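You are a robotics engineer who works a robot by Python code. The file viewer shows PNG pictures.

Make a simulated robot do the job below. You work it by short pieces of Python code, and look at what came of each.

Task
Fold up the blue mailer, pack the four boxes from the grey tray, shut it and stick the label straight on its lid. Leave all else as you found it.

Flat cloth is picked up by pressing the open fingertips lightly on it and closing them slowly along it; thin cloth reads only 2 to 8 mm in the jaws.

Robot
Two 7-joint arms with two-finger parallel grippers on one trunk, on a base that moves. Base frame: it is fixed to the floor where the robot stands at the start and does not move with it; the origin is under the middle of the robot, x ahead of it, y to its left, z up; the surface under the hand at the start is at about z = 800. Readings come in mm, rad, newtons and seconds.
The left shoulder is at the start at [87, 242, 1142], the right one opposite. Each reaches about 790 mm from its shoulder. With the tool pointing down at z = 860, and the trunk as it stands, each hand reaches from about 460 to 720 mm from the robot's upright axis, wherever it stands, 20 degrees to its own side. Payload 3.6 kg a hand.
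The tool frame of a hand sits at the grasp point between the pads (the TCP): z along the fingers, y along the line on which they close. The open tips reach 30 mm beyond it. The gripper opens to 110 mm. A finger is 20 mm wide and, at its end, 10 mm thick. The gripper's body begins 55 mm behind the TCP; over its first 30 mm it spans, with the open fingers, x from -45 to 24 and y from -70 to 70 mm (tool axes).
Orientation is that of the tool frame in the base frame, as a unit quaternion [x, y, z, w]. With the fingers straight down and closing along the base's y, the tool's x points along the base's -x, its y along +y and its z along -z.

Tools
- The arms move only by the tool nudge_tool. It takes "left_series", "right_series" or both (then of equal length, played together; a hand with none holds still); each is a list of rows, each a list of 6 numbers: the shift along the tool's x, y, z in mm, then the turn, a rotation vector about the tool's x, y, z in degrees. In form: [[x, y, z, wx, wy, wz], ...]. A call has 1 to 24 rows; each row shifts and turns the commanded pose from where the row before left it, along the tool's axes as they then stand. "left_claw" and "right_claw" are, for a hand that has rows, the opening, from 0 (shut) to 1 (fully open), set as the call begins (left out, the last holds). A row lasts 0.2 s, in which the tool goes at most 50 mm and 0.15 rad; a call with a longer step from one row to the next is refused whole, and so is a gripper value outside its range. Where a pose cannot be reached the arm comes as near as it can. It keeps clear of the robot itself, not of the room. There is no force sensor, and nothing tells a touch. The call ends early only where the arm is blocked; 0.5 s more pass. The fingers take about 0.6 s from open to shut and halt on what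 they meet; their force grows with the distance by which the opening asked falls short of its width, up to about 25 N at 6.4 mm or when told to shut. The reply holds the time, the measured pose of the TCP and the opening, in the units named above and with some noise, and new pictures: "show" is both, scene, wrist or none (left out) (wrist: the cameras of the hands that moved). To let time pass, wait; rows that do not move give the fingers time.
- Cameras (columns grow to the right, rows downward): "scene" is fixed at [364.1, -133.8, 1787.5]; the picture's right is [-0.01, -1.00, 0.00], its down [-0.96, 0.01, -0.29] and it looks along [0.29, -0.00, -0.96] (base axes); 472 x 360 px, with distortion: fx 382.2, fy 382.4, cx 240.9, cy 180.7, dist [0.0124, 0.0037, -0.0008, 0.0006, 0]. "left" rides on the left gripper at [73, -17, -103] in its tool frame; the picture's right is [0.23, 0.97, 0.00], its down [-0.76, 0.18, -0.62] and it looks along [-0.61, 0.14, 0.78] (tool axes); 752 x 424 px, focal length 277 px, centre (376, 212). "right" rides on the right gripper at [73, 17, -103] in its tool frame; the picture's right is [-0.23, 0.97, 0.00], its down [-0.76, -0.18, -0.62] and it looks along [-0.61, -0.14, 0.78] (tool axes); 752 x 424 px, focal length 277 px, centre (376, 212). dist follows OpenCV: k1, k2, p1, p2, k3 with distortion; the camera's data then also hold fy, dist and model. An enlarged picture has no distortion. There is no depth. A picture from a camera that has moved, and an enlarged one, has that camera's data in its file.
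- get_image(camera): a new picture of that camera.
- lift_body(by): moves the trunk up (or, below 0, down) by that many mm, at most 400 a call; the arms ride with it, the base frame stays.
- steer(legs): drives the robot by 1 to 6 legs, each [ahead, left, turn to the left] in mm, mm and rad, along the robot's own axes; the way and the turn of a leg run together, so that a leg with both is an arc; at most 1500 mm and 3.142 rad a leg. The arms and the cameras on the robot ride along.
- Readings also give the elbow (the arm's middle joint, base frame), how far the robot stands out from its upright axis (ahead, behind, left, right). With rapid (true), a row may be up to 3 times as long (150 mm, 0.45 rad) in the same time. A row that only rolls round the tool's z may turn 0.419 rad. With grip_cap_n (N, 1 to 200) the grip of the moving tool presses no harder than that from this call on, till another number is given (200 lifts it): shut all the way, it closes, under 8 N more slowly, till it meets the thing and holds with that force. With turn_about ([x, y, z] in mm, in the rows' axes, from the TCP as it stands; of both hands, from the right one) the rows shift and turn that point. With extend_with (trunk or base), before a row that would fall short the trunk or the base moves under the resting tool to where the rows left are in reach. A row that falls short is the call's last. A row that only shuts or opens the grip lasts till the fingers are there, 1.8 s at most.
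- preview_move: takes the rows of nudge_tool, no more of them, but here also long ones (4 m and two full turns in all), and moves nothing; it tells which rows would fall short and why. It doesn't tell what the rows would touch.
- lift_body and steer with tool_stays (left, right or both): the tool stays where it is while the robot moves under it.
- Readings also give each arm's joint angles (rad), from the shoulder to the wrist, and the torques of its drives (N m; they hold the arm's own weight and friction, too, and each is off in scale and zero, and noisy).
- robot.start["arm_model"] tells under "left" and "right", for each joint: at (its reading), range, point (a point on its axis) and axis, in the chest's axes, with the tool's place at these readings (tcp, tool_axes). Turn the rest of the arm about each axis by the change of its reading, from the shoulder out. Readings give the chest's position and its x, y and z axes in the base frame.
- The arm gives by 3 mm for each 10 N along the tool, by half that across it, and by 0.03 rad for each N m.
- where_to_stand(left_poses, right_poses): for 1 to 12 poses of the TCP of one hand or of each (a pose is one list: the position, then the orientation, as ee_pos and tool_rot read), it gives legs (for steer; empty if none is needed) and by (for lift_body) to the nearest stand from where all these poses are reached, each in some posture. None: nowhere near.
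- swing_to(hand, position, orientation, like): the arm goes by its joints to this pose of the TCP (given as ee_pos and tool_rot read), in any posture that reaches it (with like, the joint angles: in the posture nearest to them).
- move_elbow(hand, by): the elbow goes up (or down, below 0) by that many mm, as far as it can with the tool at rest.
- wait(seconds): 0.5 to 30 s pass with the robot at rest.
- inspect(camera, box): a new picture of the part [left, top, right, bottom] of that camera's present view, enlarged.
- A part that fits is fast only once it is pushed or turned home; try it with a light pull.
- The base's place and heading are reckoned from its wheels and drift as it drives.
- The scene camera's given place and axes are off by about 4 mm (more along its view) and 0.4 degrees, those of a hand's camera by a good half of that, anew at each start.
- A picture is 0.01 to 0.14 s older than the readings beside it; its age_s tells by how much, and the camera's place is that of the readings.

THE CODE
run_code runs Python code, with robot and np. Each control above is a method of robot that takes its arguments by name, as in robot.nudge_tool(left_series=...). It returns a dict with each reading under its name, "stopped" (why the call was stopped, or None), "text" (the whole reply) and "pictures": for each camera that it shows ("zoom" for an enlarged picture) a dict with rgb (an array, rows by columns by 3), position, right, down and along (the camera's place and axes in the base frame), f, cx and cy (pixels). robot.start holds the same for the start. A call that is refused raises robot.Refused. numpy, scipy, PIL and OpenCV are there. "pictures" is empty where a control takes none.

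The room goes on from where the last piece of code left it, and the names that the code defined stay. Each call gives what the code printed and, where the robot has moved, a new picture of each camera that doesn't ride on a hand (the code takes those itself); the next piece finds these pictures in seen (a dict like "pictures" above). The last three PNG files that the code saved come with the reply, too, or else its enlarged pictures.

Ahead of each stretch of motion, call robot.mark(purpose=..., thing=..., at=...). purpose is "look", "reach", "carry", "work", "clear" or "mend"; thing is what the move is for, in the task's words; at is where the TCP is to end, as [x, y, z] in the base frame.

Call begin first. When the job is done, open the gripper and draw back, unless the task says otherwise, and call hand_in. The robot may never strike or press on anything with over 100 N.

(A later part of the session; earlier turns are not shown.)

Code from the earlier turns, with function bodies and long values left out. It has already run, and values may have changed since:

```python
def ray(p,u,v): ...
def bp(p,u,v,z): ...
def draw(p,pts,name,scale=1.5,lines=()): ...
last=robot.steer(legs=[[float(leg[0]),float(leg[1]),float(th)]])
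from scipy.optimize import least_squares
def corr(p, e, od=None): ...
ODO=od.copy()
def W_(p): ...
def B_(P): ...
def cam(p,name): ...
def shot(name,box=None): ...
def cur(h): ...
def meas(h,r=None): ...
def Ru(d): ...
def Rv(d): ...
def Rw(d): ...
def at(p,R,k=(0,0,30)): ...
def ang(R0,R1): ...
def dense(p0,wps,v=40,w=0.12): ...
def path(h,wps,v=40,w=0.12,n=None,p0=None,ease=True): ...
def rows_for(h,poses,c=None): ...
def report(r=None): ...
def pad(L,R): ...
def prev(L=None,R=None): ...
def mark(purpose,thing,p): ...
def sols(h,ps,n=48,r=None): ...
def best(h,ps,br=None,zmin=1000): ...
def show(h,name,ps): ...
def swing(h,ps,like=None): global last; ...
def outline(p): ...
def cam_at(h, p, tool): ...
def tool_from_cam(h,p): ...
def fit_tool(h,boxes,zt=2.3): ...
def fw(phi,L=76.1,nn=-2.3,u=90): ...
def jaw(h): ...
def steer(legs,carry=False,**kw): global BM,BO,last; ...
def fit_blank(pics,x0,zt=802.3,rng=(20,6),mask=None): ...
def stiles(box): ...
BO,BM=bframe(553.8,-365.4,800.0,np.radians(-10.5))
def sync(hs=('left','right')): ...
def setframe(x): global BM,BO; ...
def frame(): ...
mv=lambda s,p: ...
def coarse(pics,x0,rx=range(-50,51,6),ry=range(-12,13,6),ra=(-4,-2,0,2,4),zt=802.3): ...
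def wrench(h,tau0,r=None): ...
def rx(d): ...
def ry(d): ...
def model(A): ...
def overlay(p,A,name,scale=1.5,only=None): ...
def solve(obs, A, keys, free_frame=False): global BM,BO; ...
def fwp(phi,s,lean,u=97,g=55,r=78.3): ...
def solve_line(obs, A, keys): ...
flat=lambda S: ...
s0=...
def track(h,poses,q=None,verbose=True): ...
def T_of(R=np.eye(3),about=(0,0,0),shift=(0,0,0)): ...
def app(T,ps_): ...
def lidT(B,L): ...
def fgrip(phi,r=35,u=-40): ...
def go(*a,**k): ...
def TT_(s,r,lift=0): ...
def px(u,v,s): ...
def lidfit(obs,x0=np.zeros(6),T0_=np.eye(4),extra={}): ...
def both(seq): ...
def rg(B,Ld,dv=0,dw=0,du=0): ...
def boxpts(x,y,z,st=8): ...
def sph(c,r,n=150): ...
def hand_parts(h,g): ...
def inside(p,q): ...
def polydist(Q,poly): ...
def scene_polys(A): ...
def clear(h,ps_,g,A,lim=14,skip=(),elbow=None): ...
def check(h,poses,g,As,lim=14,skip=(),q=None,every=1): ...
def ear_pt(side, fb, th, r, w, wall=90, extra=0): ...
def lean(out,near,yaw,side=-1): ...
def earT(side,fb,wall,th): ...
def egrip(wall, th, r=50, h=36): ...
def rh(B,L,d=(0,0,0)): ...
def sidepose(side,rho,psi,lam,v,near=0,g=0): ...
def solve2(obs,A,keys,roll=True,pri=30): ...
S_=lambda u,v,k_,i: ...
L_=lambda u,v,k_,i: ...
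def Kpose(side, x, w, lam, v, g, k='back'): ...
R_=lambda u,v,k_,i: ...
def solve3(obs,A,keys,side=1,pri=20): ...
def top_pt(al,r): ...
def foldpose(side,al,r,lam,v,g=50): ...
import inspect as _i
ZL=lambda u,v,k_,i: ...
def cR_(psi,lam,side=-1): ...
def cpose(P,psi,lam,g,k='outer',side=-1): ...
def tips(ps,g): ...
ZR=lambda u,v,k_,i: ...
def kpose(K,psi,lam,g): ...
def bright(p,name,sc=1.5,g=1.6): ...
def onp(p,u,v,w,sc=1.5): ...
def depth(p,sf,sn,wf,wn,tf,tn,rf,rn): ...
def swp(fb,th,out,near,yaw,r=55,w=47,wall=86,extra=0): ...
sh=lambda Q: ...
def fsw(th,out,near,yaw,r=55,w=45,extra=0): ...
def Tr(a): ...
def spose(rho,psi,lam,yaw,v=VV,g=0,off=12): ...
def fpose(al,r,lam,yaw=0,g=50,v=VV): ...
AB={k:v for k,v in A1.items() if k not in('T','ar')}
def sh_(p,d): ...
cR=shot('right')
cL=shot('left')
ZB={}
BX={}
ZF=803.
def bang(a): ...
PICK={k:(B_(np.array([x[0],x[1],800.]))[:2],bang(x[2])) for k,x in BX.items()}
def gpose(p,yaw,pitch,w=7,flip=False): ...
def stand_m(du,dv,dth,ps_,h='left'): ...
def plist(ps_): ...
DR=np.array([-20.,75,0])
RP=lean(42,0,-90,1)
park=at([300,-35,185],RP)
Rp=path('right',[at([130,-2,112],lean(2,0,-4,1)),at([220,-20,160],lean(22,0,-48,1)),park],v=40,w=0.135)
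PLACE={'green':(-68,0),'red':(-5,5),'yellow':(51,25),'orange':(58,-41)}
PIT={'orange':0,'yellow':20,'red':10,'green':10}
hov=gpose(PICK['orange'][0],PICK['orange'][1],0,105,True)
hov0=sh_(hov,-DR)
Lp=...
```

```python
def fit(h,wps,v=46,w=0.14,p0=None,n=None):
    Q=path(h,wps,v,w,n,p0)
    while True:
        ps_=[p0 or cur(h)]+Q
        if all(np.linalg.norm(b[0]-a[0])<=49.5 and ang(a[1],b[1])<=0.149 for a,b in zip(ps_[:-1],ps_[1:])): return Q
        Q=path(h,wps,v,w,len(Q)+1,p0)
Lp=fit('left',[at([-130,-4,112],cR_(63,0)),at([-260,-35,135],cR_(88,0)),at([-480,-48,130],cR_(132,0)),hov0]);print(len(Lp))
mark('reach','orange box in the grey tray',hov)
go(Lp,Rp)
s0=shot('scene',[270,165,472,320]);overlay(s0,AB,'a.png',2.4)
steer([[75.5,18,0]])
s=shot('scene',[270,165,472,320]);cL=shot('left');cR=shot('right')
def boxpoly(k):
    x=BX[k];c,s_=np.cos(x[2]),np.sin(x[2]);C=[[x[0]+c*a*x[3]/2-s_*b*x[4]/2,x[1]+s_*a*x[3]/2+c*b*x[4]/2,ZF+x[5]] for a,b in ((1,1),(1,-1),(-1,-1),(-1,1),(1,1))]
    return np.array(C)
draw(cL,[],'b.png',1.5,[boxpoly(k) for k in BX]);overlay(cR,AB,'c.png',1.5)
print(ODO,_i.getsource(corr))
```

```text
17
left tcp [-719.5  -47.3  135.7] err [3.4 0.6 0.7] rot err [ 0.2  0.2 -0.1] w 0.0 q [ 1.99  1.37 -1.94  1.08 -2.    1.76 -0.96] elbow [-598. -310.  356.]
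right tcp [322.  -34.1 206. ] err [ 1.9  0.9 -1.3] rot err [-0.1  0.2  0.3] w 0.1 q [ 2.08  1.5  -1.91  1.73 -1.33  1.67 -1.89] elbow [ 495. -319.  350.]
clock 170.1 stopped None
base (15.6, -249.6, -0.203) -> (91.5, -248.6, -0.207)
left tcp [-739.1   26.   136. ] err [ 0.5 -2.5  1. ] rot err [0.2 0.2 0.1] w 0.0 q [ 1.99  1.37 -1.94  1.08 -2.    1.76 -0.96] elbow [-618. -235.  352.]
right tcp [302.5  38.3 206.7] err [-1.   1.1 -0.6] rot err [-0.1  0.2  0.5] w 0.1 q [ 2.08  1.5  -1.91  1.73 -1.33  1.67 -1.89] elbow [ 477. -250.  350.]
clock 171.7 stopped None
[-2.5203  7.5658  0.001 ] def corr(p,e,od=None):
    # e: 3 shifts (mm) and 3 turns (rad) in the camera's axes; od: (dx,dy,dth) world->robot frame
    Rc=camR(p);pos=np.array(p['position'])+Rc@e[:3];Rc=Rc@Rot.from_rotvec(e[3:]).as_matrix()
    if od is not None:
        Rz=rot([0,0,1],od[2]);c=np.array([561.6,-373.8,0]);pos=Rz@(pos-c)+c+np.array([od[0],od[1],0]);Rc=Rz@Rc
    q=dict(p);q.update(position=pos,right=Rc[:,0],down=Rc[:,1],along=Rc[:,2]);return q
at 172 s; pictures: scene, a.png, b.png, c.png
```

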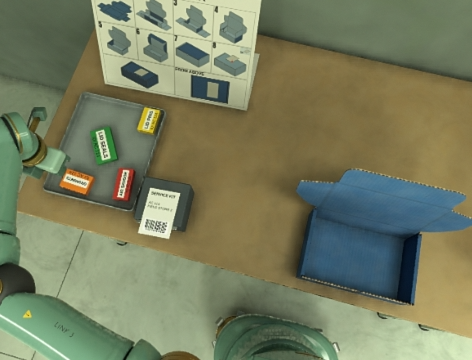

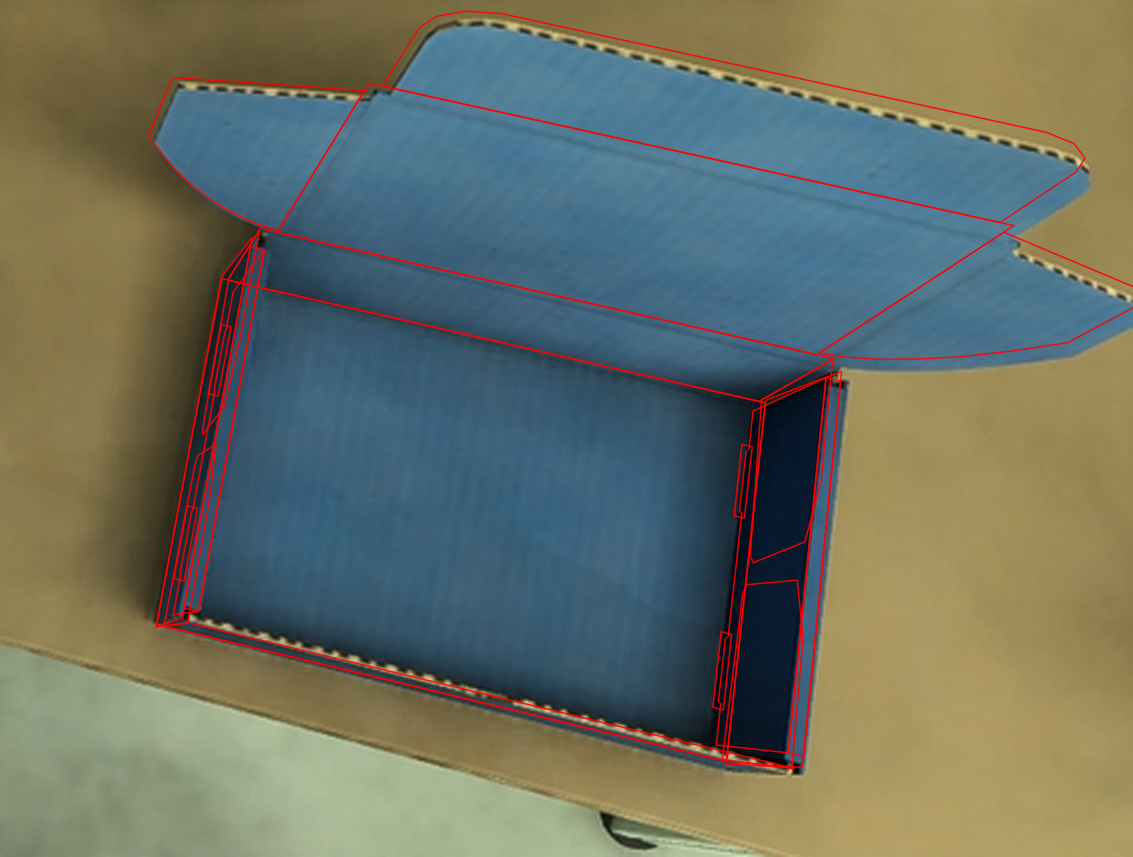

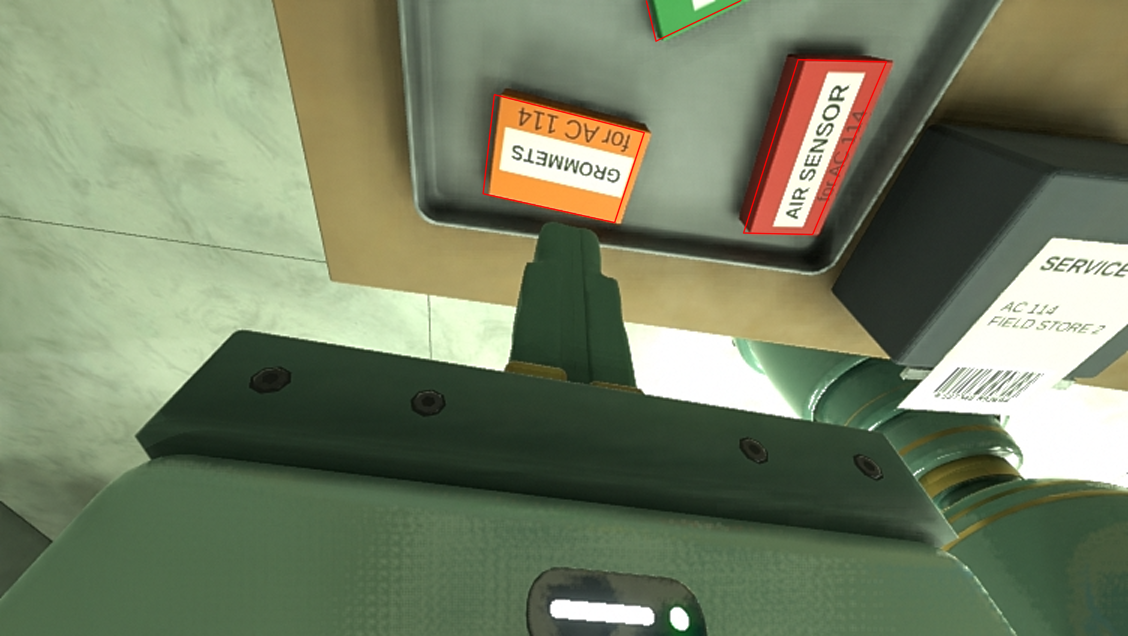

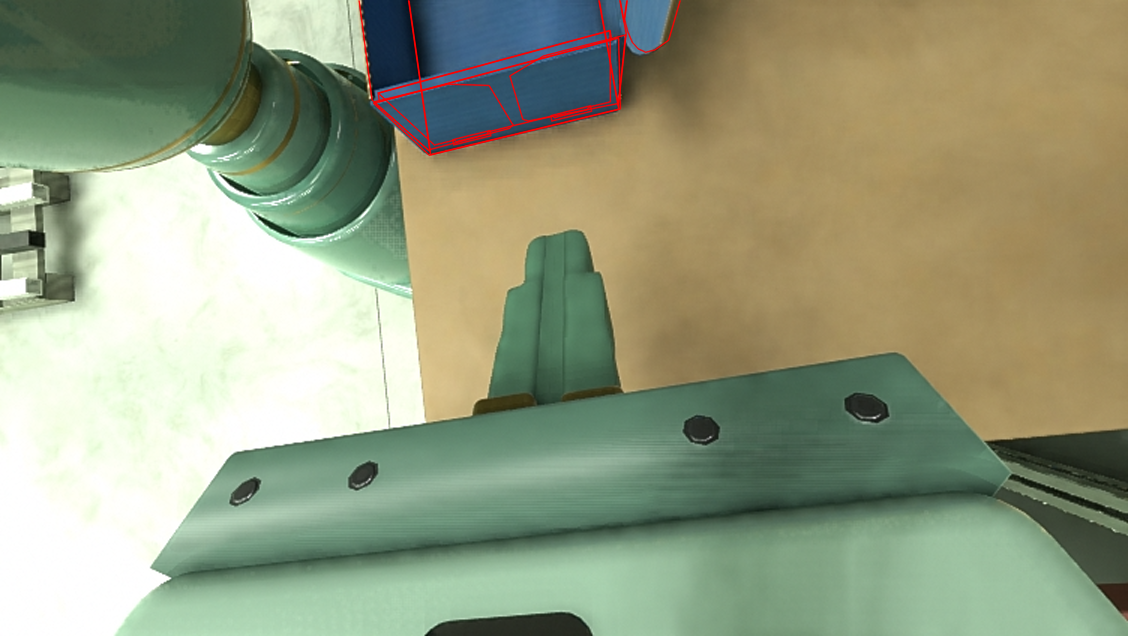

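```python
zo=shot('left',[305,45,450,160]);zr=shot('left',[480,25,620,170])
draw(zo,[],'a.png',1.5);draw(zr,[],'b.png',1.5)
zt=shot('scene',[398,232,424,252]);bright(zt,'c.png',2,2.5)
```

```text
at 172 s; pictures: a.png, b.png, c.png
```

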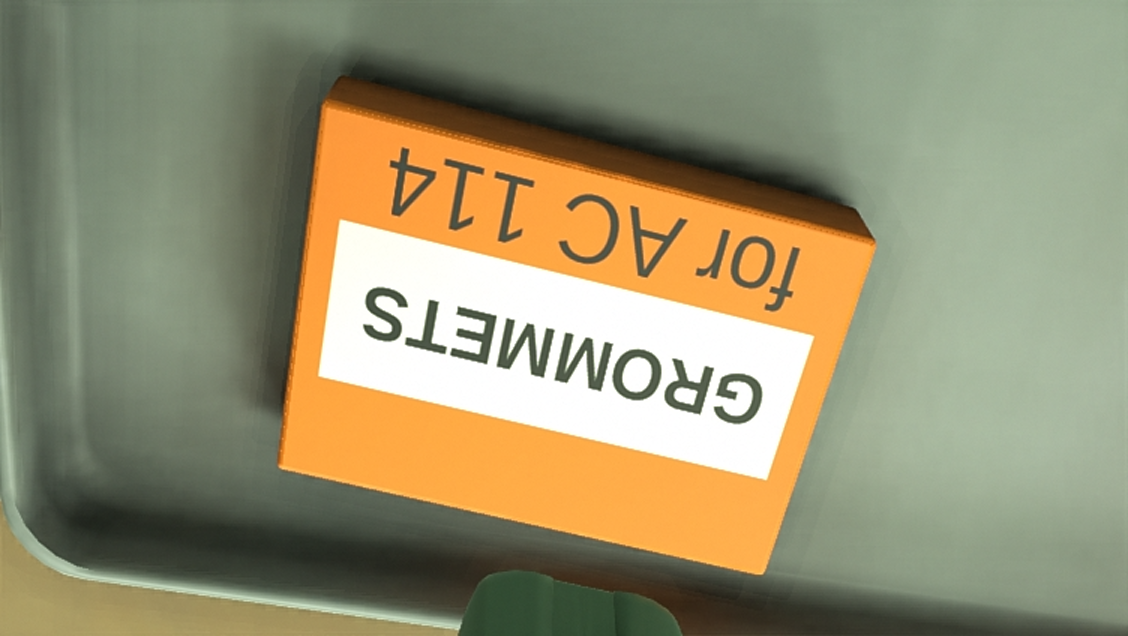

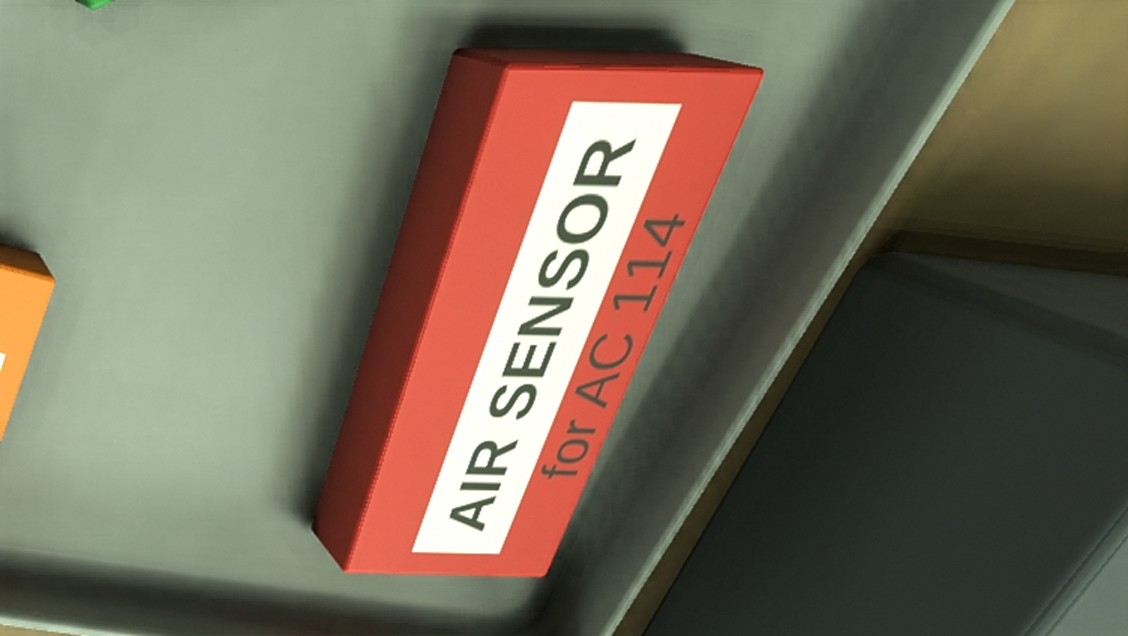

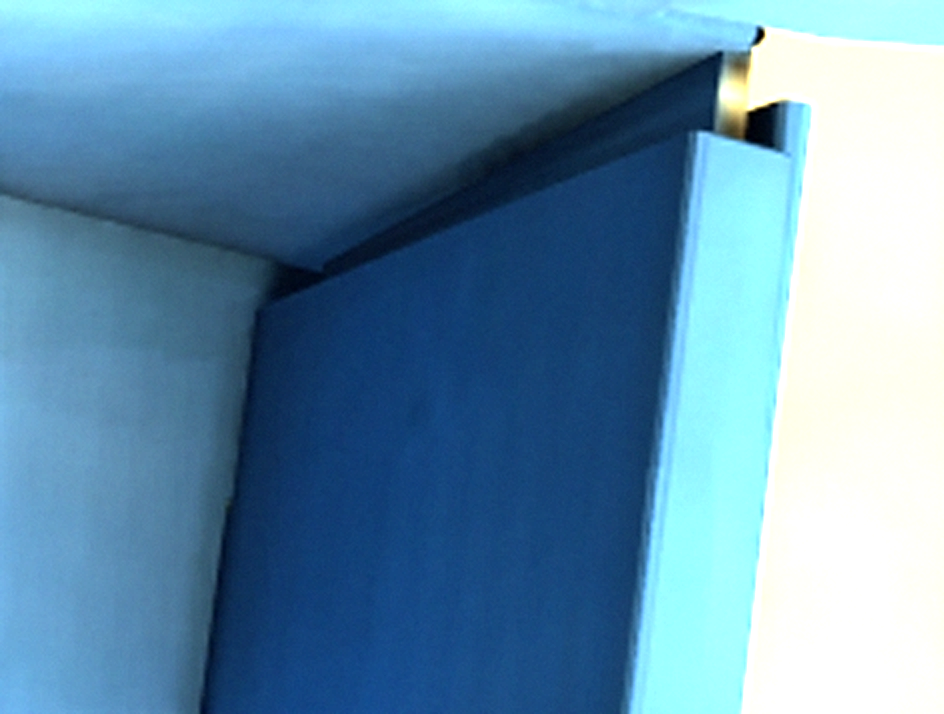

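```python
def fitbox(k,p,top,bot={},sc=1.5,zfix=None):
    x0=BX[k]
    def C(x,i,z):
        a,b=((1,1),(1,-1),(-1,-1),(-1,1))[i];c,s_=np.cos(x[2]),np.sin(x[2]);return np.array([x[0]+c*a*x0[3]/2-s_*b*x0[4]/2,x[1]+s_*a*x0[3]/2+c*b*x0[4]/2,z])
    def f(x):
        out=[]
        for D,z in ((top,x[3]+x[4]),(bot,x[3])):
            for i,q in D.items():
                o,d=ray(p,*px(*q,sc));out.append(np.cross(C(x,i,z)-o,d))
        return np.concatenate(out+[[(x[4]-x0[5])*0.3,0 if zfix is None else (x[3]-zfix)*2]])
    r=least_squares(f,[x0[0],x0[1],x0[2],ZF,x0[5]]);x=r.x
    print(k,'box frame',B_(np.array([x[0],x[1],x[3]])).round(1),'ang',round(bang(x[2]),1),'h',x[4].round(1),'shift',(BM.T@np.array([x[0]-x0[0],x[1]-x0[1],0])).round(1),'res',np.abs(r.fun).max().round(2))
    return B_(np.array([x[0],x[1],x[3]])),bang(x[2])
fo_=fitbox('orange',zo,{0:(323,100),1:(877,241),2:(763,575),3:(278,467)},{0:(341,75),1:(857,208)})
fr_=fitbox('red',zr,{0:(506,67),1:(765,69),2:(546,577),3:(345,571)},{0:(455,49),3:(312,527)})
fitbox('orange',zo,{0:(323,100),1:(877,241),2:(763,575),3:(278,467)},{0:(341,75),1:(857,208)},zfix=803)
fitbox('red',zr,{0:(506,67),1:(765,69),2:(546,577),3:(345,571)},{0:(455,49),3:(312,527)},zfix=803)
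F3=frame().copy()
obs=[(s0,*px(u,v,2.4),k_,i) for u,v,k_,i in ((190,618,'F',4),(794,772,'F',1),(838,368,'B',1),(262,233,'B',2),(846,382,'Sr',2),(803,773,'Sr',1),(156,623,'Sl',0),(223,277,'Sl',3),(1018,241,'L',1),(376,92,'L',2),(755,408,'B',0))]
A1=solve3(obs,AB,['F','B','L'],side=-1);overlay(s0,A1,'a.png',2.4)
F4=frame().copy();setframe(F3);print(B_(np.array([F4[0],F4[1],800])))
```

```text
orange box frame [-739.4   27.5    3.5] ang -5.2 h 17.5 shift [3.5 0.3 0. ] res 0.22
red box frame [-615.4   49.     2.7] ang 7.0 h 19.6 shift [3.8 0.3 0. ] res 0.36
orange box frame [-739.4   27.4    3. ] ang -5.2 h 17.8 shift [3.6 0.3 0. ] res 0.28
red box frame [-615.5   49.     3. ] ang 7.0 h 19.5 shift [3.7 0.4 0. ] res 0.34
{'F': 88.8, 'B': 86.2, 'L': -2.4} frame [ 459.9 -410.8] -13.85 roll 0.41 front up 0.43 res [0.4 0.5 1.1 0.9 2.  0.7 1.8 0.7 0.6 0.4 1.8]
[ 0.4694 -1.6186  0.    ]
at 172 s; pictures: a.png
```

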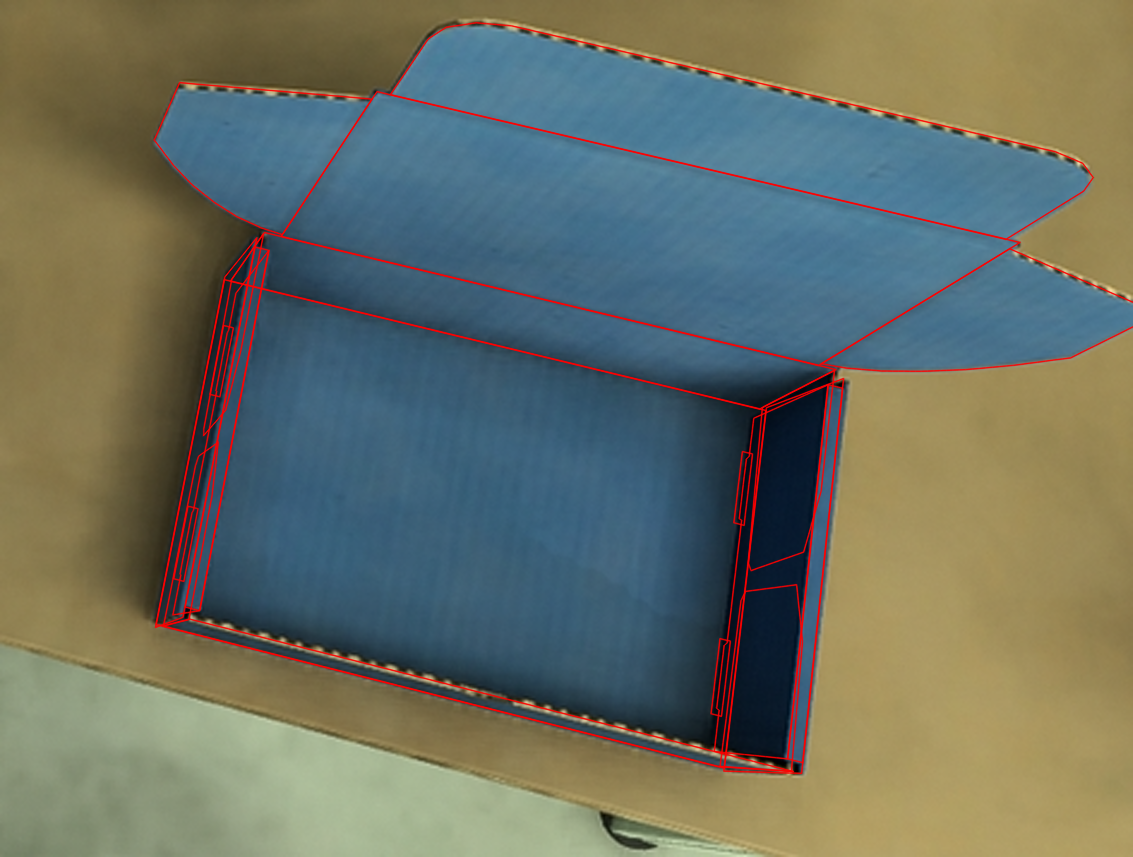

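```python
sft=BM@np.array([3.6,0.3,0])
BX0={k:v.copy() for k,v in BX.items()}
for k in BX: BX[k][:2]+=sft[:2]
setframe(F4);AB={k:v for k,v in A1.items() if k!='T'}
PICK={k:(B_(np.array([x[0],x[1],800.]))[:2],bang(x[2])) for k,x in BX.items()};print(PICK)
WID={'orange':74.7,'yellow':44.7,'red':39.7,'green':54.8}
k='orange';g=gpose(PICK[k][0]+[-1,0.5],PICK[k][1],0,7.5,True)
Lp=fit('left',[sh_(g,[0,0,35]),g],v=30);print(len(Lp))
mark('reach','orange box in the grey tray',g)
go(Lp,lc=(WID[k]+20)/110)
cL=shot('left');draw(cL,[],'a.png',1.2)
go([g],lc=0)
pl=gpose(PLACE[k],0,0,7.5,True)
Lc=fit('left',[sh_(g,[4,-2,45]),gpose((-640,0),-4,0,112,True),gpose((-350,-32),-2,0,128,True),gpose((-40,-41),0,0,122,True),gpose(PLACE[k],0,0,100,True)])
print(len(Lc));prev(Lc);check('left',Lc,75,AB,lim=25,every=2)
```

```text
{'green': (array([-707.7131,  136.7905]), np.float64(31.43004725633375)), 'yellow': (array([-609.7724,  237.0826]), np.float64(0.9036481487210974)), 'red': (array([-616.613 ,   43.7645]), np.float64(7.377221463727234)), 'orange': (array([-740.0622,   20.9094]), np.float64(-4.456145068513015))}
5
left tcp [-740.7   19.6   37.5] err [ 0.4 -1.8  0. ] rot err [ 0.6  0.  -0.1] w 94.8 q [ 1.68  1.3  -1.92  0.99 -1.75  1.42 -0.87] elbow [-610. -224.  327.]
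right tcp [301.4  43.5 206.5] err [-1.2  1.4 -0.8] rot err [-0.1  0.2  0.5] w 0.1 q [ 2.08  1.5  -1.91  1.73 -1.33  1.67 -1.89] elbow [ 474. -238.  351.]
clock 173.0 stopped None
left tcp [-741.2   20.    37.7] err [-0.1 -1.4  0.2] rot err [ 0.6  0.  -0.1] w 73.1 q [ 1.68  1.3  -1.92  0.99 -1.75  1.42 -0.88] elbow [-612. -221.  326.]
right tcp [301.4  43.5 206.3] err [-1.2  1.4 -1. ] rot err [-0.1  0.2  0.5] w 0.1 q [ 2.08  1.5  -1.91  1.73 -1.33  1.67 -1.89] elbow [ 474. -238.  351.]
clock 174.0 stopped None
21
preview: every row is in reach
0 [-740.   21.   31.] q [ 1.8  1.3 -2.   1.  -1.8  1.5 -0.9] m 0.61 
2 [-694.   10.   94.] q [ 1.9  1.5 -1.8  1.4 -2.1  1.8 -0.8] m 0.74 
4 [-609.   -5.  116.] q [ 2.   1.5 -1.8  1.7 -2.2  1.9 -0.5] m 0.7 
6 [-525.  -16.  123.] q [ 2.7  1.5 -2.5  2.  -2.1  1.8 -0.2] m 0.06 
8 [-437.  -26.  127.] q [ 2.4  1.4 -2.2  2.2 -2.   1.7  0.2] m 0.28 
10 [-350.  -32.  128.] q [ 2.2  1.1 -2.1  2.3 -2.   1.7  0.6] m 0.17 
12 [-263.  -36.  128.] q [ 2.1  0.8 -2.   2.3 -1.9  1.6  0.9] m 0.17 
14 [-176.  -39.  126.] q [ 2.1  0.5 -1.9  2.3 -1.9  1.5  1.2] m 0.26 
16 [-90. -41. 124.] q [ 2.1  0.2 -1.9  2.1 -1.8  1.4  1.3] m 0.44 
18 [ -5. -41. 117.] q [ 2.1 -0.1 -1.9  1.8 -1.7  1.4  1.3] m 0.34 
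20 [ 58. -41. 100.] q [ 1.9 -0.2 -1.7  1.6 -2.   1.7  1.3] m 0.18
at 174 s; pictures: scene, a.png
```

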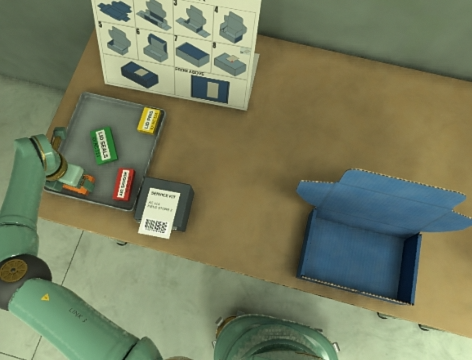

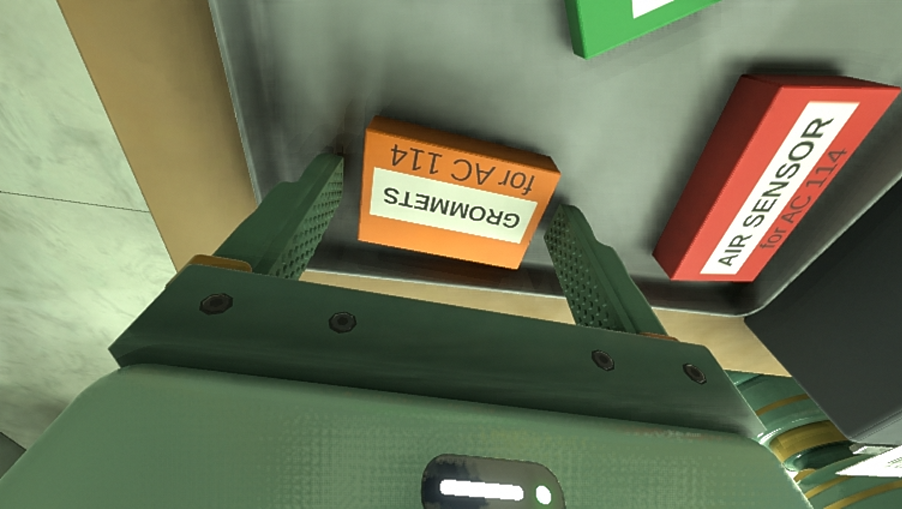

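```python
mark('carry','orange box into the blue mailer',pl)
go(Lc)
cL=shot('left');overlay(cL,AB,'a.png',1.5,only=['base','F','tl','tr','B','Il','Ir','slotl1','slotl-1'])
```

```text
left tcp [ 58.4 -41.6 129.7] err [ 0.4 -0.6 -0.3] rot err [0.2 0.1 0.1] w 73.1 q [ 1.79 -0.22 -1.66  1.58 -2.11  1.78  1.21] elbow [-230.  -18.  347.]
right tcp [301.6  43.7 206.3] err [-1.   1.6 -1. ] rot err [-0.1  0.2  0.5] w 0.1 q [ 2.09  1.5  -1.9   1.74 -1.34  1.68 -1.89] elbow [ 477. -238.  348.]
clock 178.8 stopped None
at 179 s; pictures: scene, a.png
```

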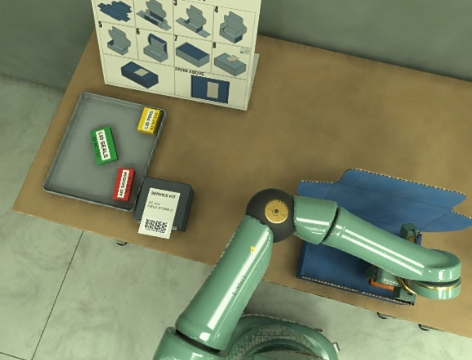

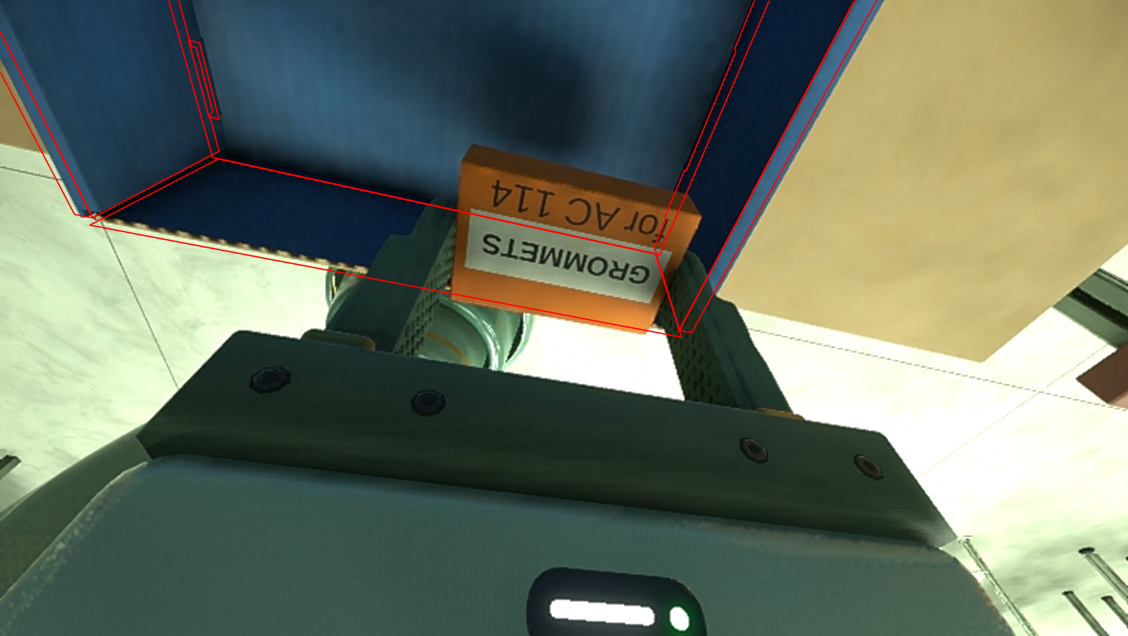

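```python
pl=gpose(np.array(PLACE['orange'])+[0.5,0],0,0,7.6,True)
go(fit('left',[sh_(pl,[0,0,25]),pl],v=30),quiet=True);report()
k='yellow';hy=gpose(PICK[k][0]+[-3,-15],PICK[k][1],20,62,True)
Lr=[pl]+fit('left',[sh_(pl,[0,0,60]),gpose((20,-40),0,0,115,True),gpose((-240,-25),0,6,130,True),gpose((-480,150),0,16,115,True),hy],p0=pl)
print(len(Lr));prev(Lr);check('left',Lr,83,AB,lim=12,every=2)
mark('reach','yellow box in the grey tray',hy)
go(Lr,lc=83/110)
cL=shot('left');draw(cL,[],'a.png',1.5,[boxpoly(k) for k in ('yellow','green','red')])
s=shot('scene',[285,205,435,315]);overlay(s,AB,'c.png',2.4,only=['base'])
```

```text
left tcp [ 58.1 -40.   37.6] err [-0.4  1.   0. ] rot err [0.5 0.1 0.2] w 73.1 q [ 1.61 -0.24 -1.8   1.52 -2.2   1.64  1.26] elbow [-225.  -26.  290.]
right tcp [301.7  43.6 206.4] err [-0.9  1.5 -0.9] rot err [-0.1  0.2  0.5] w 0.1 q [ 2.09  1.5  -1.9   1.74 -1.34  1.68 -1.89] elbow [ 477. -238.  348.]
clock 180.1 stopped None
21
preview: every row is in reach
0 [ 58. -41.   8.] q [ 1.5 -0.2 -1.7  1.5 -2.3  1.7  1.2] m 0.18 f+/base:6 f+/fer:10 f+/tr:6 f+/Ir:6 f+/table:8 f-/base:6 f-/table:8 body/tr:12 body/Ir:12
2 [ 58. -41.  73.] q [ 1.6 -0.2 -1.6  1.6 -2.3  1.9  1.1] m 0.19 
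4 [ -7. -39. 119.] q [ 1.7 -0.  -1.5  1.8 -2.3  2.   1.1] m 0.4 
6 [-94. -35. 126.] q [ 1.7  0.3 -1.5  2.1 -2.4  2.1  1.1] m 0.41 
8 [-189.  -29.  129.] q [ 1.6  0.6 -1.4  2.3 -2.4  2.2  0.9] m 0.2 
10 [-272.  -17.  130.] q [ 1.7  0.9 -1.5  2.4 -2.3  2.   0.8] m 0.13 
12 [-344.   31.  127.] q [ 1.8  1.1 -1.6  2.3 -2.3  1.8  0.6] m 0.26 
14 [-414.   96.  122.] q [ 2.   1.2 -1.8  2.  -2.2  1.6  0.3] m 0.53 
16 [-484.  153.  114.] q [ 2.   1.1 -2.   1.7 -2.   1.4  0.1] m 0.59 
18 [-558.  194.   90.] q [ 2.   1.1 -2.1  1.3 -1.8  1.2 -0.1] m 0.49 
20 [-613.  222.   62.] q [ 1.9  1.  -2.1  1.  -1.5  1.1 -0.4] m 0.47 
left tcp [-612.9  208.3   91.1] err [-0.3 -3.5  0.9] rot err [0.3 0.2 0. ] w 82.9 q [ 1.71  1.01 -1.75  1.   -1.78  1.19 -0.37] elbow [-568. -138.  326.]
right tcp [301.6  43.5 206.4] err [-1.   1.4 -0.9] rot err [-0.1  0.2  0.5] w 0.1 q [ 2.09  1.5  -1.9   1.74 -1.34  1.68 -1.89] elbow [ 477. -238.  348.]
clock 185.1 stopped None
at 185 s; pictures: scene, a.png, c.png
```

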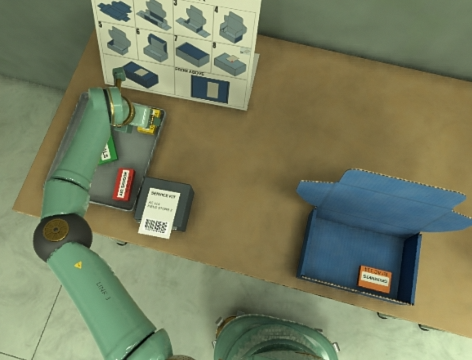

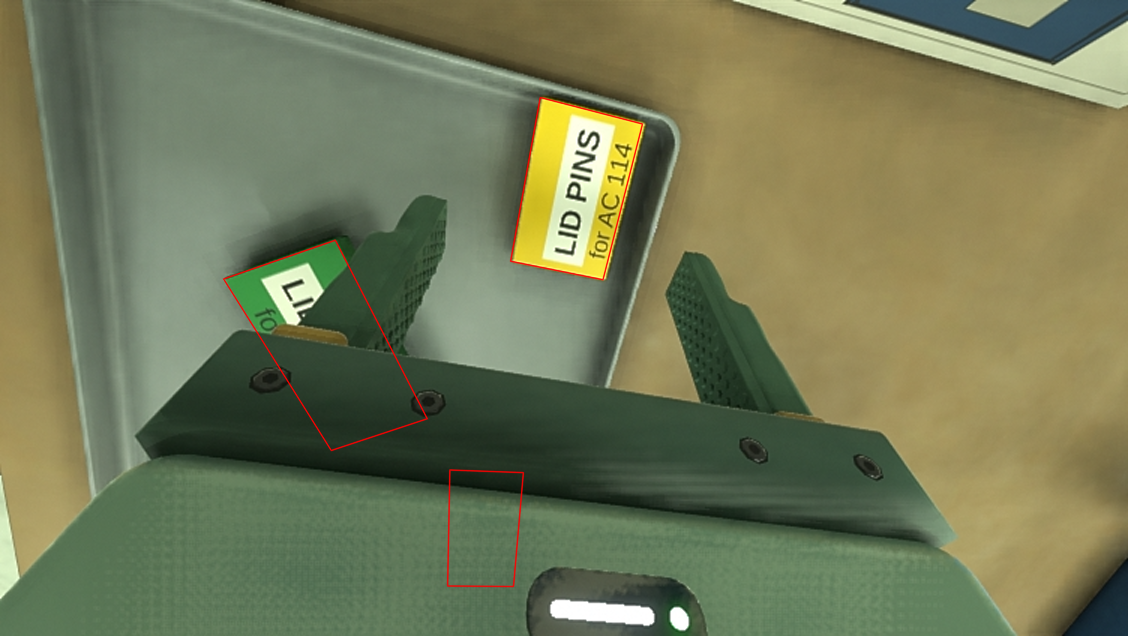

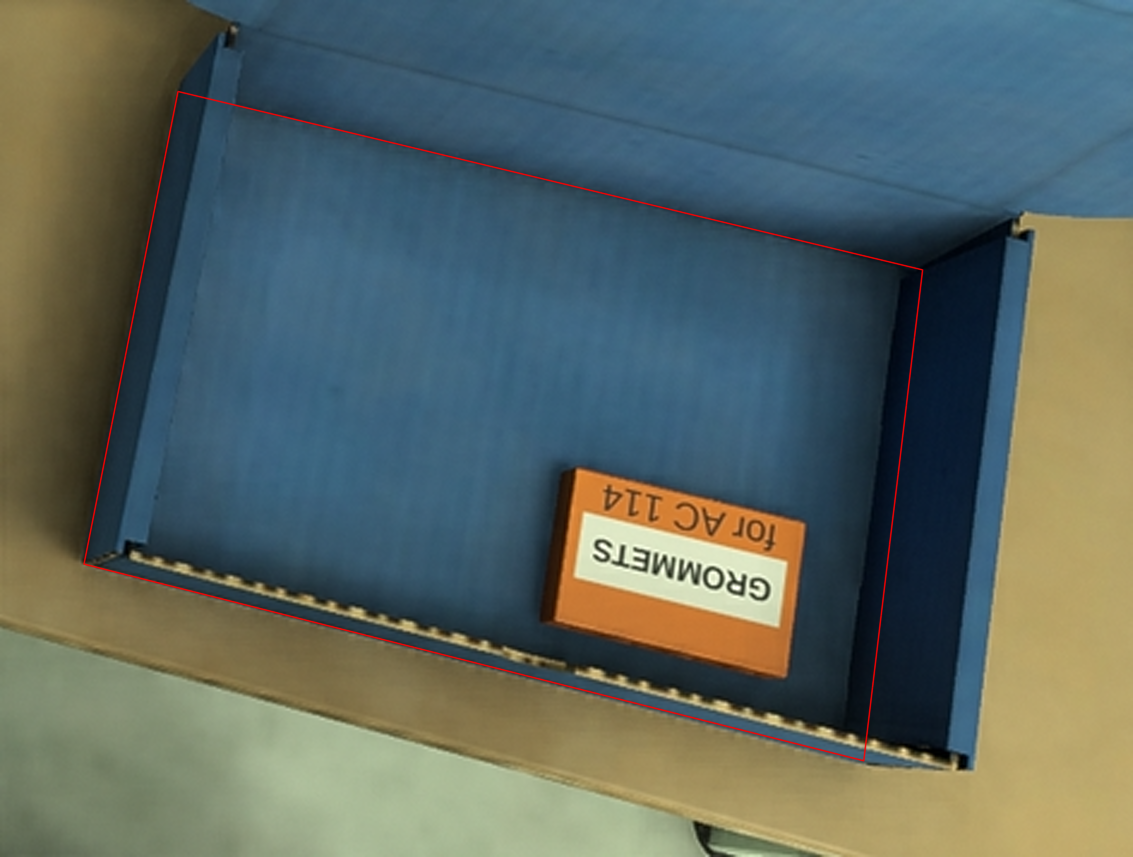

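```python
zy=shot('left',[320,50,480,200]);draw(zy,[],'a.png',1.5)
print([B_(bp(s,*px(u,v,2.4),820.5)).round(1) for u,v in ((575,467),(806,521),(787,678),(555,622))])
```

```text
[array([ 18.9, -14.7,  20.5]), array([ 94.3, -13.7,  20.5]), array([ 94.7, -64. ,  20.5]), array([ 20. , -64.7,  20.5])]
at 185 s; pictures: a.png
```

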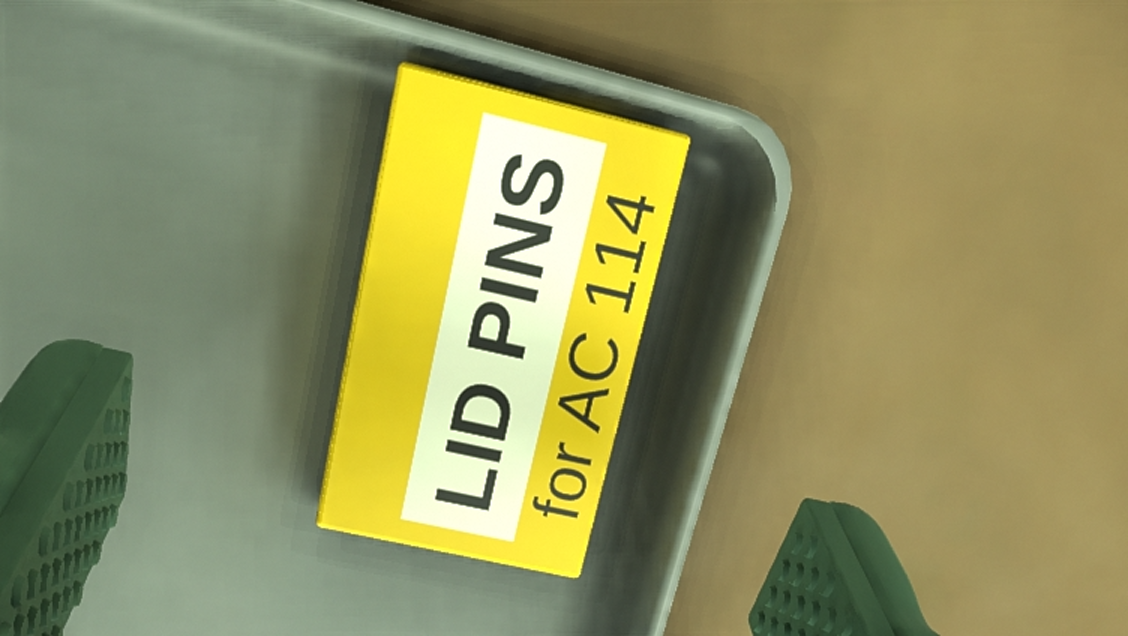

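```python
fy=fitbox('yellow',zy,{0:(400,62),1:(691,137),2:(580,578),3:(317,525)},zfix=803)
print('right edge',[onp(zy,u,v,20.2).round(1) for u,v in ((691,137),(580,578))], 'cam',B_(zy['position']).round())
for w_ in (12,16,20,24):
    a=[onp(zy,u,v,w_)[0].round(1) for u,v in ((722,380),(739,385),(690,380),(670,375))]
    b=[(B_(bp(ZB['yellow'],*px(u-944,v,2),800+w_))[0]+3.6).round(1) for u,v in ((1581,450),(1600,455),(1630,465),(1560,445))]
    print(w_,'hand inner/outer/..',a,'scene inner, top edge, outer foot',b)
```

```text
yellow box frame [-608.5  237.3    3. ] ang 1.1 h 17.6 shift [1.2 0.2 0. ] res 0.16
right edge [array([-586.7,  272.6,   20.2]), array([-585.3,  202.7,   20.2])] cam [-630.  240.  213.]
12 hand inner/outer/.. [np.float64(-568.7), np.float64(-565.6), np.float64(-574.1), np.float64(-577.6)] scene inner, top edge, outer foot [np.float64(-576.3), np.float64(-573.0), np.float64(-567.7), np.float64(-579.9)]
16 hand inner/outer/.. [np.float64(-569.9), np.float64(-566.9), np.float64(-575.2), np.float64(-578.7)] scene inner, top edge, outer foot [np.float64(-574.9), np.float64(-571.7), np.float64(-566.4), np.float64(-578.5)]
20 hand inner/outer/.. [np.float64(-571.1), np.float64(-568.1), np.float64(-576.3), np.float64(-579.7)] scene inner, top edge, outer foot [np.float64(-573.6), np.float64(-570.3), np.float64(-565.0), np.float64(-577.2)]
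24 hand inner/outer/.. [np.float64(-572.3), np.float64(-569.4), np.float64(-577.4), np.float64(-580.7)] scene inner, top edge, outer foot [np.float64(-572.2), np.float64(-569.0), np.float64(-563.7), np.float64(-575.8)]
at 185 s; pictures: none, as the robot has not moved
```

```python
g=gpose((-611.0,237.3+1),1.1,20,9.5,True)
mark('reach','yellow box in the grey tray',g)
go(fit('left',[sh_(g,[0,-2,20])],v=25),lc=53.5/110)
print(tips(meas('left'),last['left_gripper_width']))
zy=shot('left',[330,90,490,230]);draw(zy,[],'a.png',1.5)
```

```text
left tcp [-612.4  223.6   58.7] err [-1.6 -2.4  1. ] rot err [0.3 0.1 0.3] w 53.1 q [ 1.62  0.92 -1.72  0.86 -1.73  1.13 -0.4 ] elbow [-550. -119.  308.]
right tcp [301.5  43.7 206.4] err [-1.1  1.6 -0.9] rot err [-0.1  0.2  0.5] w 0.1 q [ 2.09  1.5  -1.9   1.74 -1.34  1.68 -1.89] elbow [ 477. -238.  348.]
clock 186.0 stopped None
[[-586.1, 234.7, 30.5], [-639.2, 233.4, 30.6]]
at 186 s; pictures: scene, a.png
```

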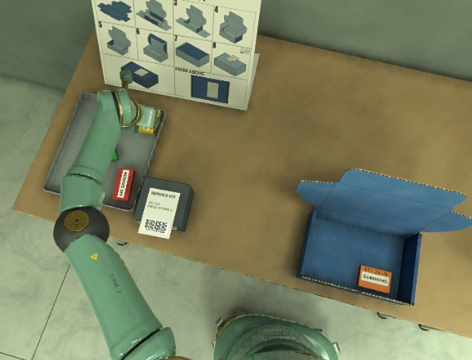

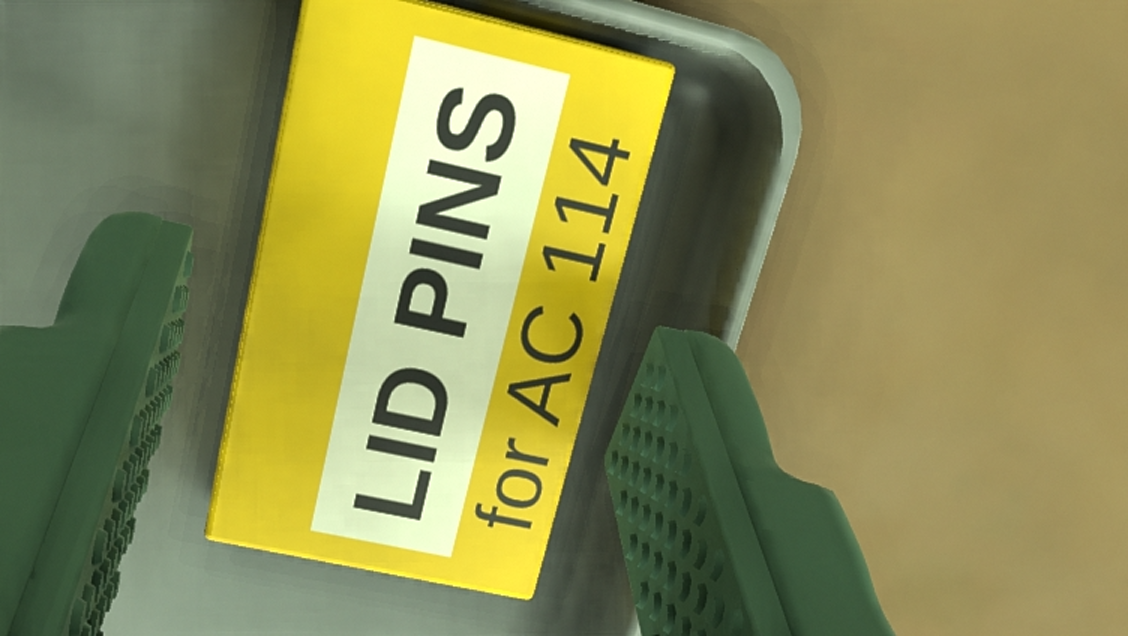

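```python
a=onp(zy,657,325,33.9);b=onp(zy,604,463,27.1);c=onp(zy,600,345,20.5);d=onp(zy,725,335,22)
print(a.round(1),b.round(1),c.round(1),d.round(1))
du=float(np.clip(2.9-((a[0]+b[0])/2-c[0]),-1.5,1.5));print(du)
g=sh_(g,[du,1,-0.5])
go([sh_(g,[0,-1,13]),sh_(g,[0,0,5]),g]);cL=shot('left');draw(cL,[],'a.png',1.2)
go([g],lc=0)
pl=gpose(np.array(PLACE['yellow'])+[0,2],0,20,9.5,True)
hp=gpose(np.array(PLACE['yellow'])+[-12,-2],0,20,112,True)
Lc=fit('left',[sh_(g,[-1,-2,40]),gpose((-540,190),1,20,105,True),gpose((-270,25),0,20,132,True),gpose((-50,15),0,20,128,True),hp])
print(len(Lc));prev(Lc+[pl]);check('left',Lc+[pl],45,AB,lim=20,every=2,skip=('base','table'))
```

```text
[-583.8  243.1   33.9] [-583.2  224.2   27.1] [-586.2  237.9   20.5] [-571.1  243.    22. ]
0.12826259477312751
left tcp [-609.7  226.2   38.1] err [ 1.  -2.8  0.9] rot err [0.5 0.1 0.3] w 53.1 q [ 1.57  0.88 -1.71  0.79 -1.7   1.09 -0.43] elbow [-542. -109.  296.]
right tcp [301.5  43.6 206.4] err [-1.1  1.5 -0.9] rot err [-0.1  0.2  0.5] w 0.1 q [ 2.09  1.5  -1.9   1.74 -1.34  1.68 -1.89] elbow [ 477. -238.  348.]
clock 187.0 stopped None
left tcp [-610.4  226.8   39. ] err [ 0.3 -2.3  1.8] rot err [0.4 0.  0.3] w 43.5 q [ 1.57  0.88 -1.71  0.79 -1.7   1.09 -0.43] elbow [-541. -113.  297.]
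right tcp [301.5  43.7 206.3] err [-1.1  1.6 -1. ] rot err [-0.1  0.2  0.5] w 0.1 q [ 2.09  1.5  -1.9   1.74 -1.34  1.68 -1.89] elbow [ 477. -238.  348.]
clock 187.9 stopped None
19
preview: every row is in reach
0 [-612.  239.   32.] q [ 1.6  0.9 -1.7  0.8 -1.8  1.2 -0.4] m 0.78 
2 [-571.  210.   93.] q [ 1.8  1.1 -1.8  1.2 -1.9  1.3 -0.2] m 0.79 
4 [-501.  162.  113.] q [ 1.8  1.2 -1.6  1.7 -2.2  1.4  0.1] m 0.71 
6 [-431.  106.  123.] q [ 1.6  1.2 -1.4  2.  -2.3  1.6  0.3] m 0.49 
8 [-357.   55.  129.] q [ 1.4  1.2 -1.2  2.3 -2.5  1.8  0.5] m 0.22 
10 [-279.   26.  132.] q [ 1.4  0.9 -1.2  2.4 -2.7  2.1  0.6] m 0.1 
12 [-197.   20.  132.] q [ 1.7  0.6 -1.5  2.3 -2.6  2.1  0.9] m 0.17 
14 [-110.   16.  130.] q [ 1.8  0.3 -1.6  2.2 -2.5  1.9  1.2] m 0.33 
16 [-24.  16. 125.] q [ 1.8  0.  -1.7  1.9 -2.5  1.9  1.3] m 0.37 
18 [ 39.  23. 112.] q [ 1.8 -0.2 -1.6  1.7 -2.5  1.9  1.2] m 0.24 
19 [51. 27. 10.] q [ 1.6 -0.2 -1.8  1.6 -2.6  1.7  1.3] m 0.19 body/fer:14 body/Sr:15 body/tr:8 body/Ir:8 cam/L:12
at 188 s; pictures: scene, a.png
```

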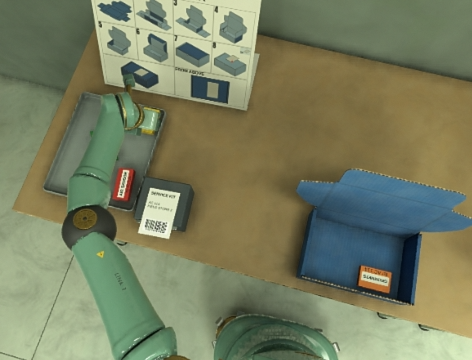

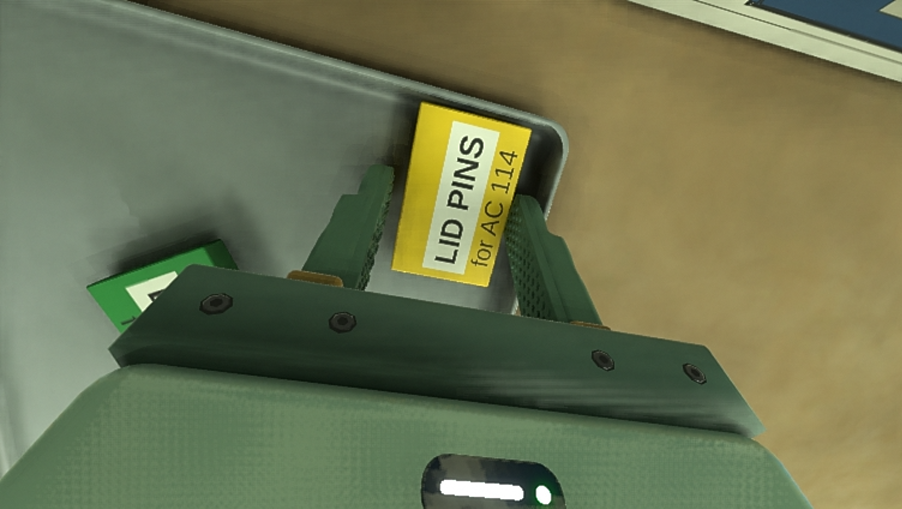

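```python
pl=gpose((51,26.5),0,20,11,True)
Lc=fit('left',[sh_(g,[-1,-2,40]),gpose((-540,190),1,20,105,True),gpose((-270,25),0,20,132,True),gpose((-40,18),0,20,126,True),gpose((42,24),0,20,92,True),sh_(pl,[0,0,22])])+[sh_(pl,[0,0,6]),pl]
print(len(Lc));prev(Lc);check('left',Lc[-7:],45,AB,lim=12,skip=('base','table'))
mark('carry','yellow box into the blue mailer',pl)
go(Lc)
cL=shot('left');overlay(cL,AB,'a.png',1.5,only=['base','F','tl','tr','B'])
```

```text
23
preview: every row is in reach
0 [-38.  18. 126.] q [ 1.9  0.1 -1.7  2.  -2.5  1.9  1.3] m 0.4 
1 [  8.  20. 115.] q [ 1.8 -0.1 -1.7  1.8 -2.5  1.9  1.3] m 0.34 
2 [41. 24. 94.] q [ 1.7 -0.2 -1.7  1.7 -2.6  1.9  1.2] m 0.24 
3 [50. 26. 58.] q [ 1.6 -0.2 -1.7  1.6 -2.6  1.9  1.2] m 0.21 
4 [51. 26. 33.] q [ 1.6 -0.2 -1.7  1.6 -2.7  1.8  1.2] m 0.19 
5 [51. 26. 17.] q [ 1.6 -0.2 -1.8  1.6 -2.6  1.7  1.3] m 0.19 body/tr:11 body/Ir:11
6 [51. 26. 11.] q [ 1.6 -0.2 -1.8  1.6 -2.6  1.7  1.3] m 0.19 body/tr:8 body/Ir:8
left tcp [51.4 15.6 37.5] err [ 0.4 -0.6 -1.7] rot err [0.  0.2 0.2] w 43.5 q [ 1.62 -0.22 -1.85  1.55 -2.57  1.68  1.34] elbow [-227.  -22.  294.]
right tcp [301.8  43.6 206.3] err [-0.8  1.5 -1. ] rot err [-0.1  0.2  0.5] w 0.1 q [ 2.09  1.5  -1.9   1.73 -1.33  1.67 -1.89] elbow [ 479. -238.  349.]
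clock 193.0 stopped None
at 193 s; pictures: scene, a.png
```

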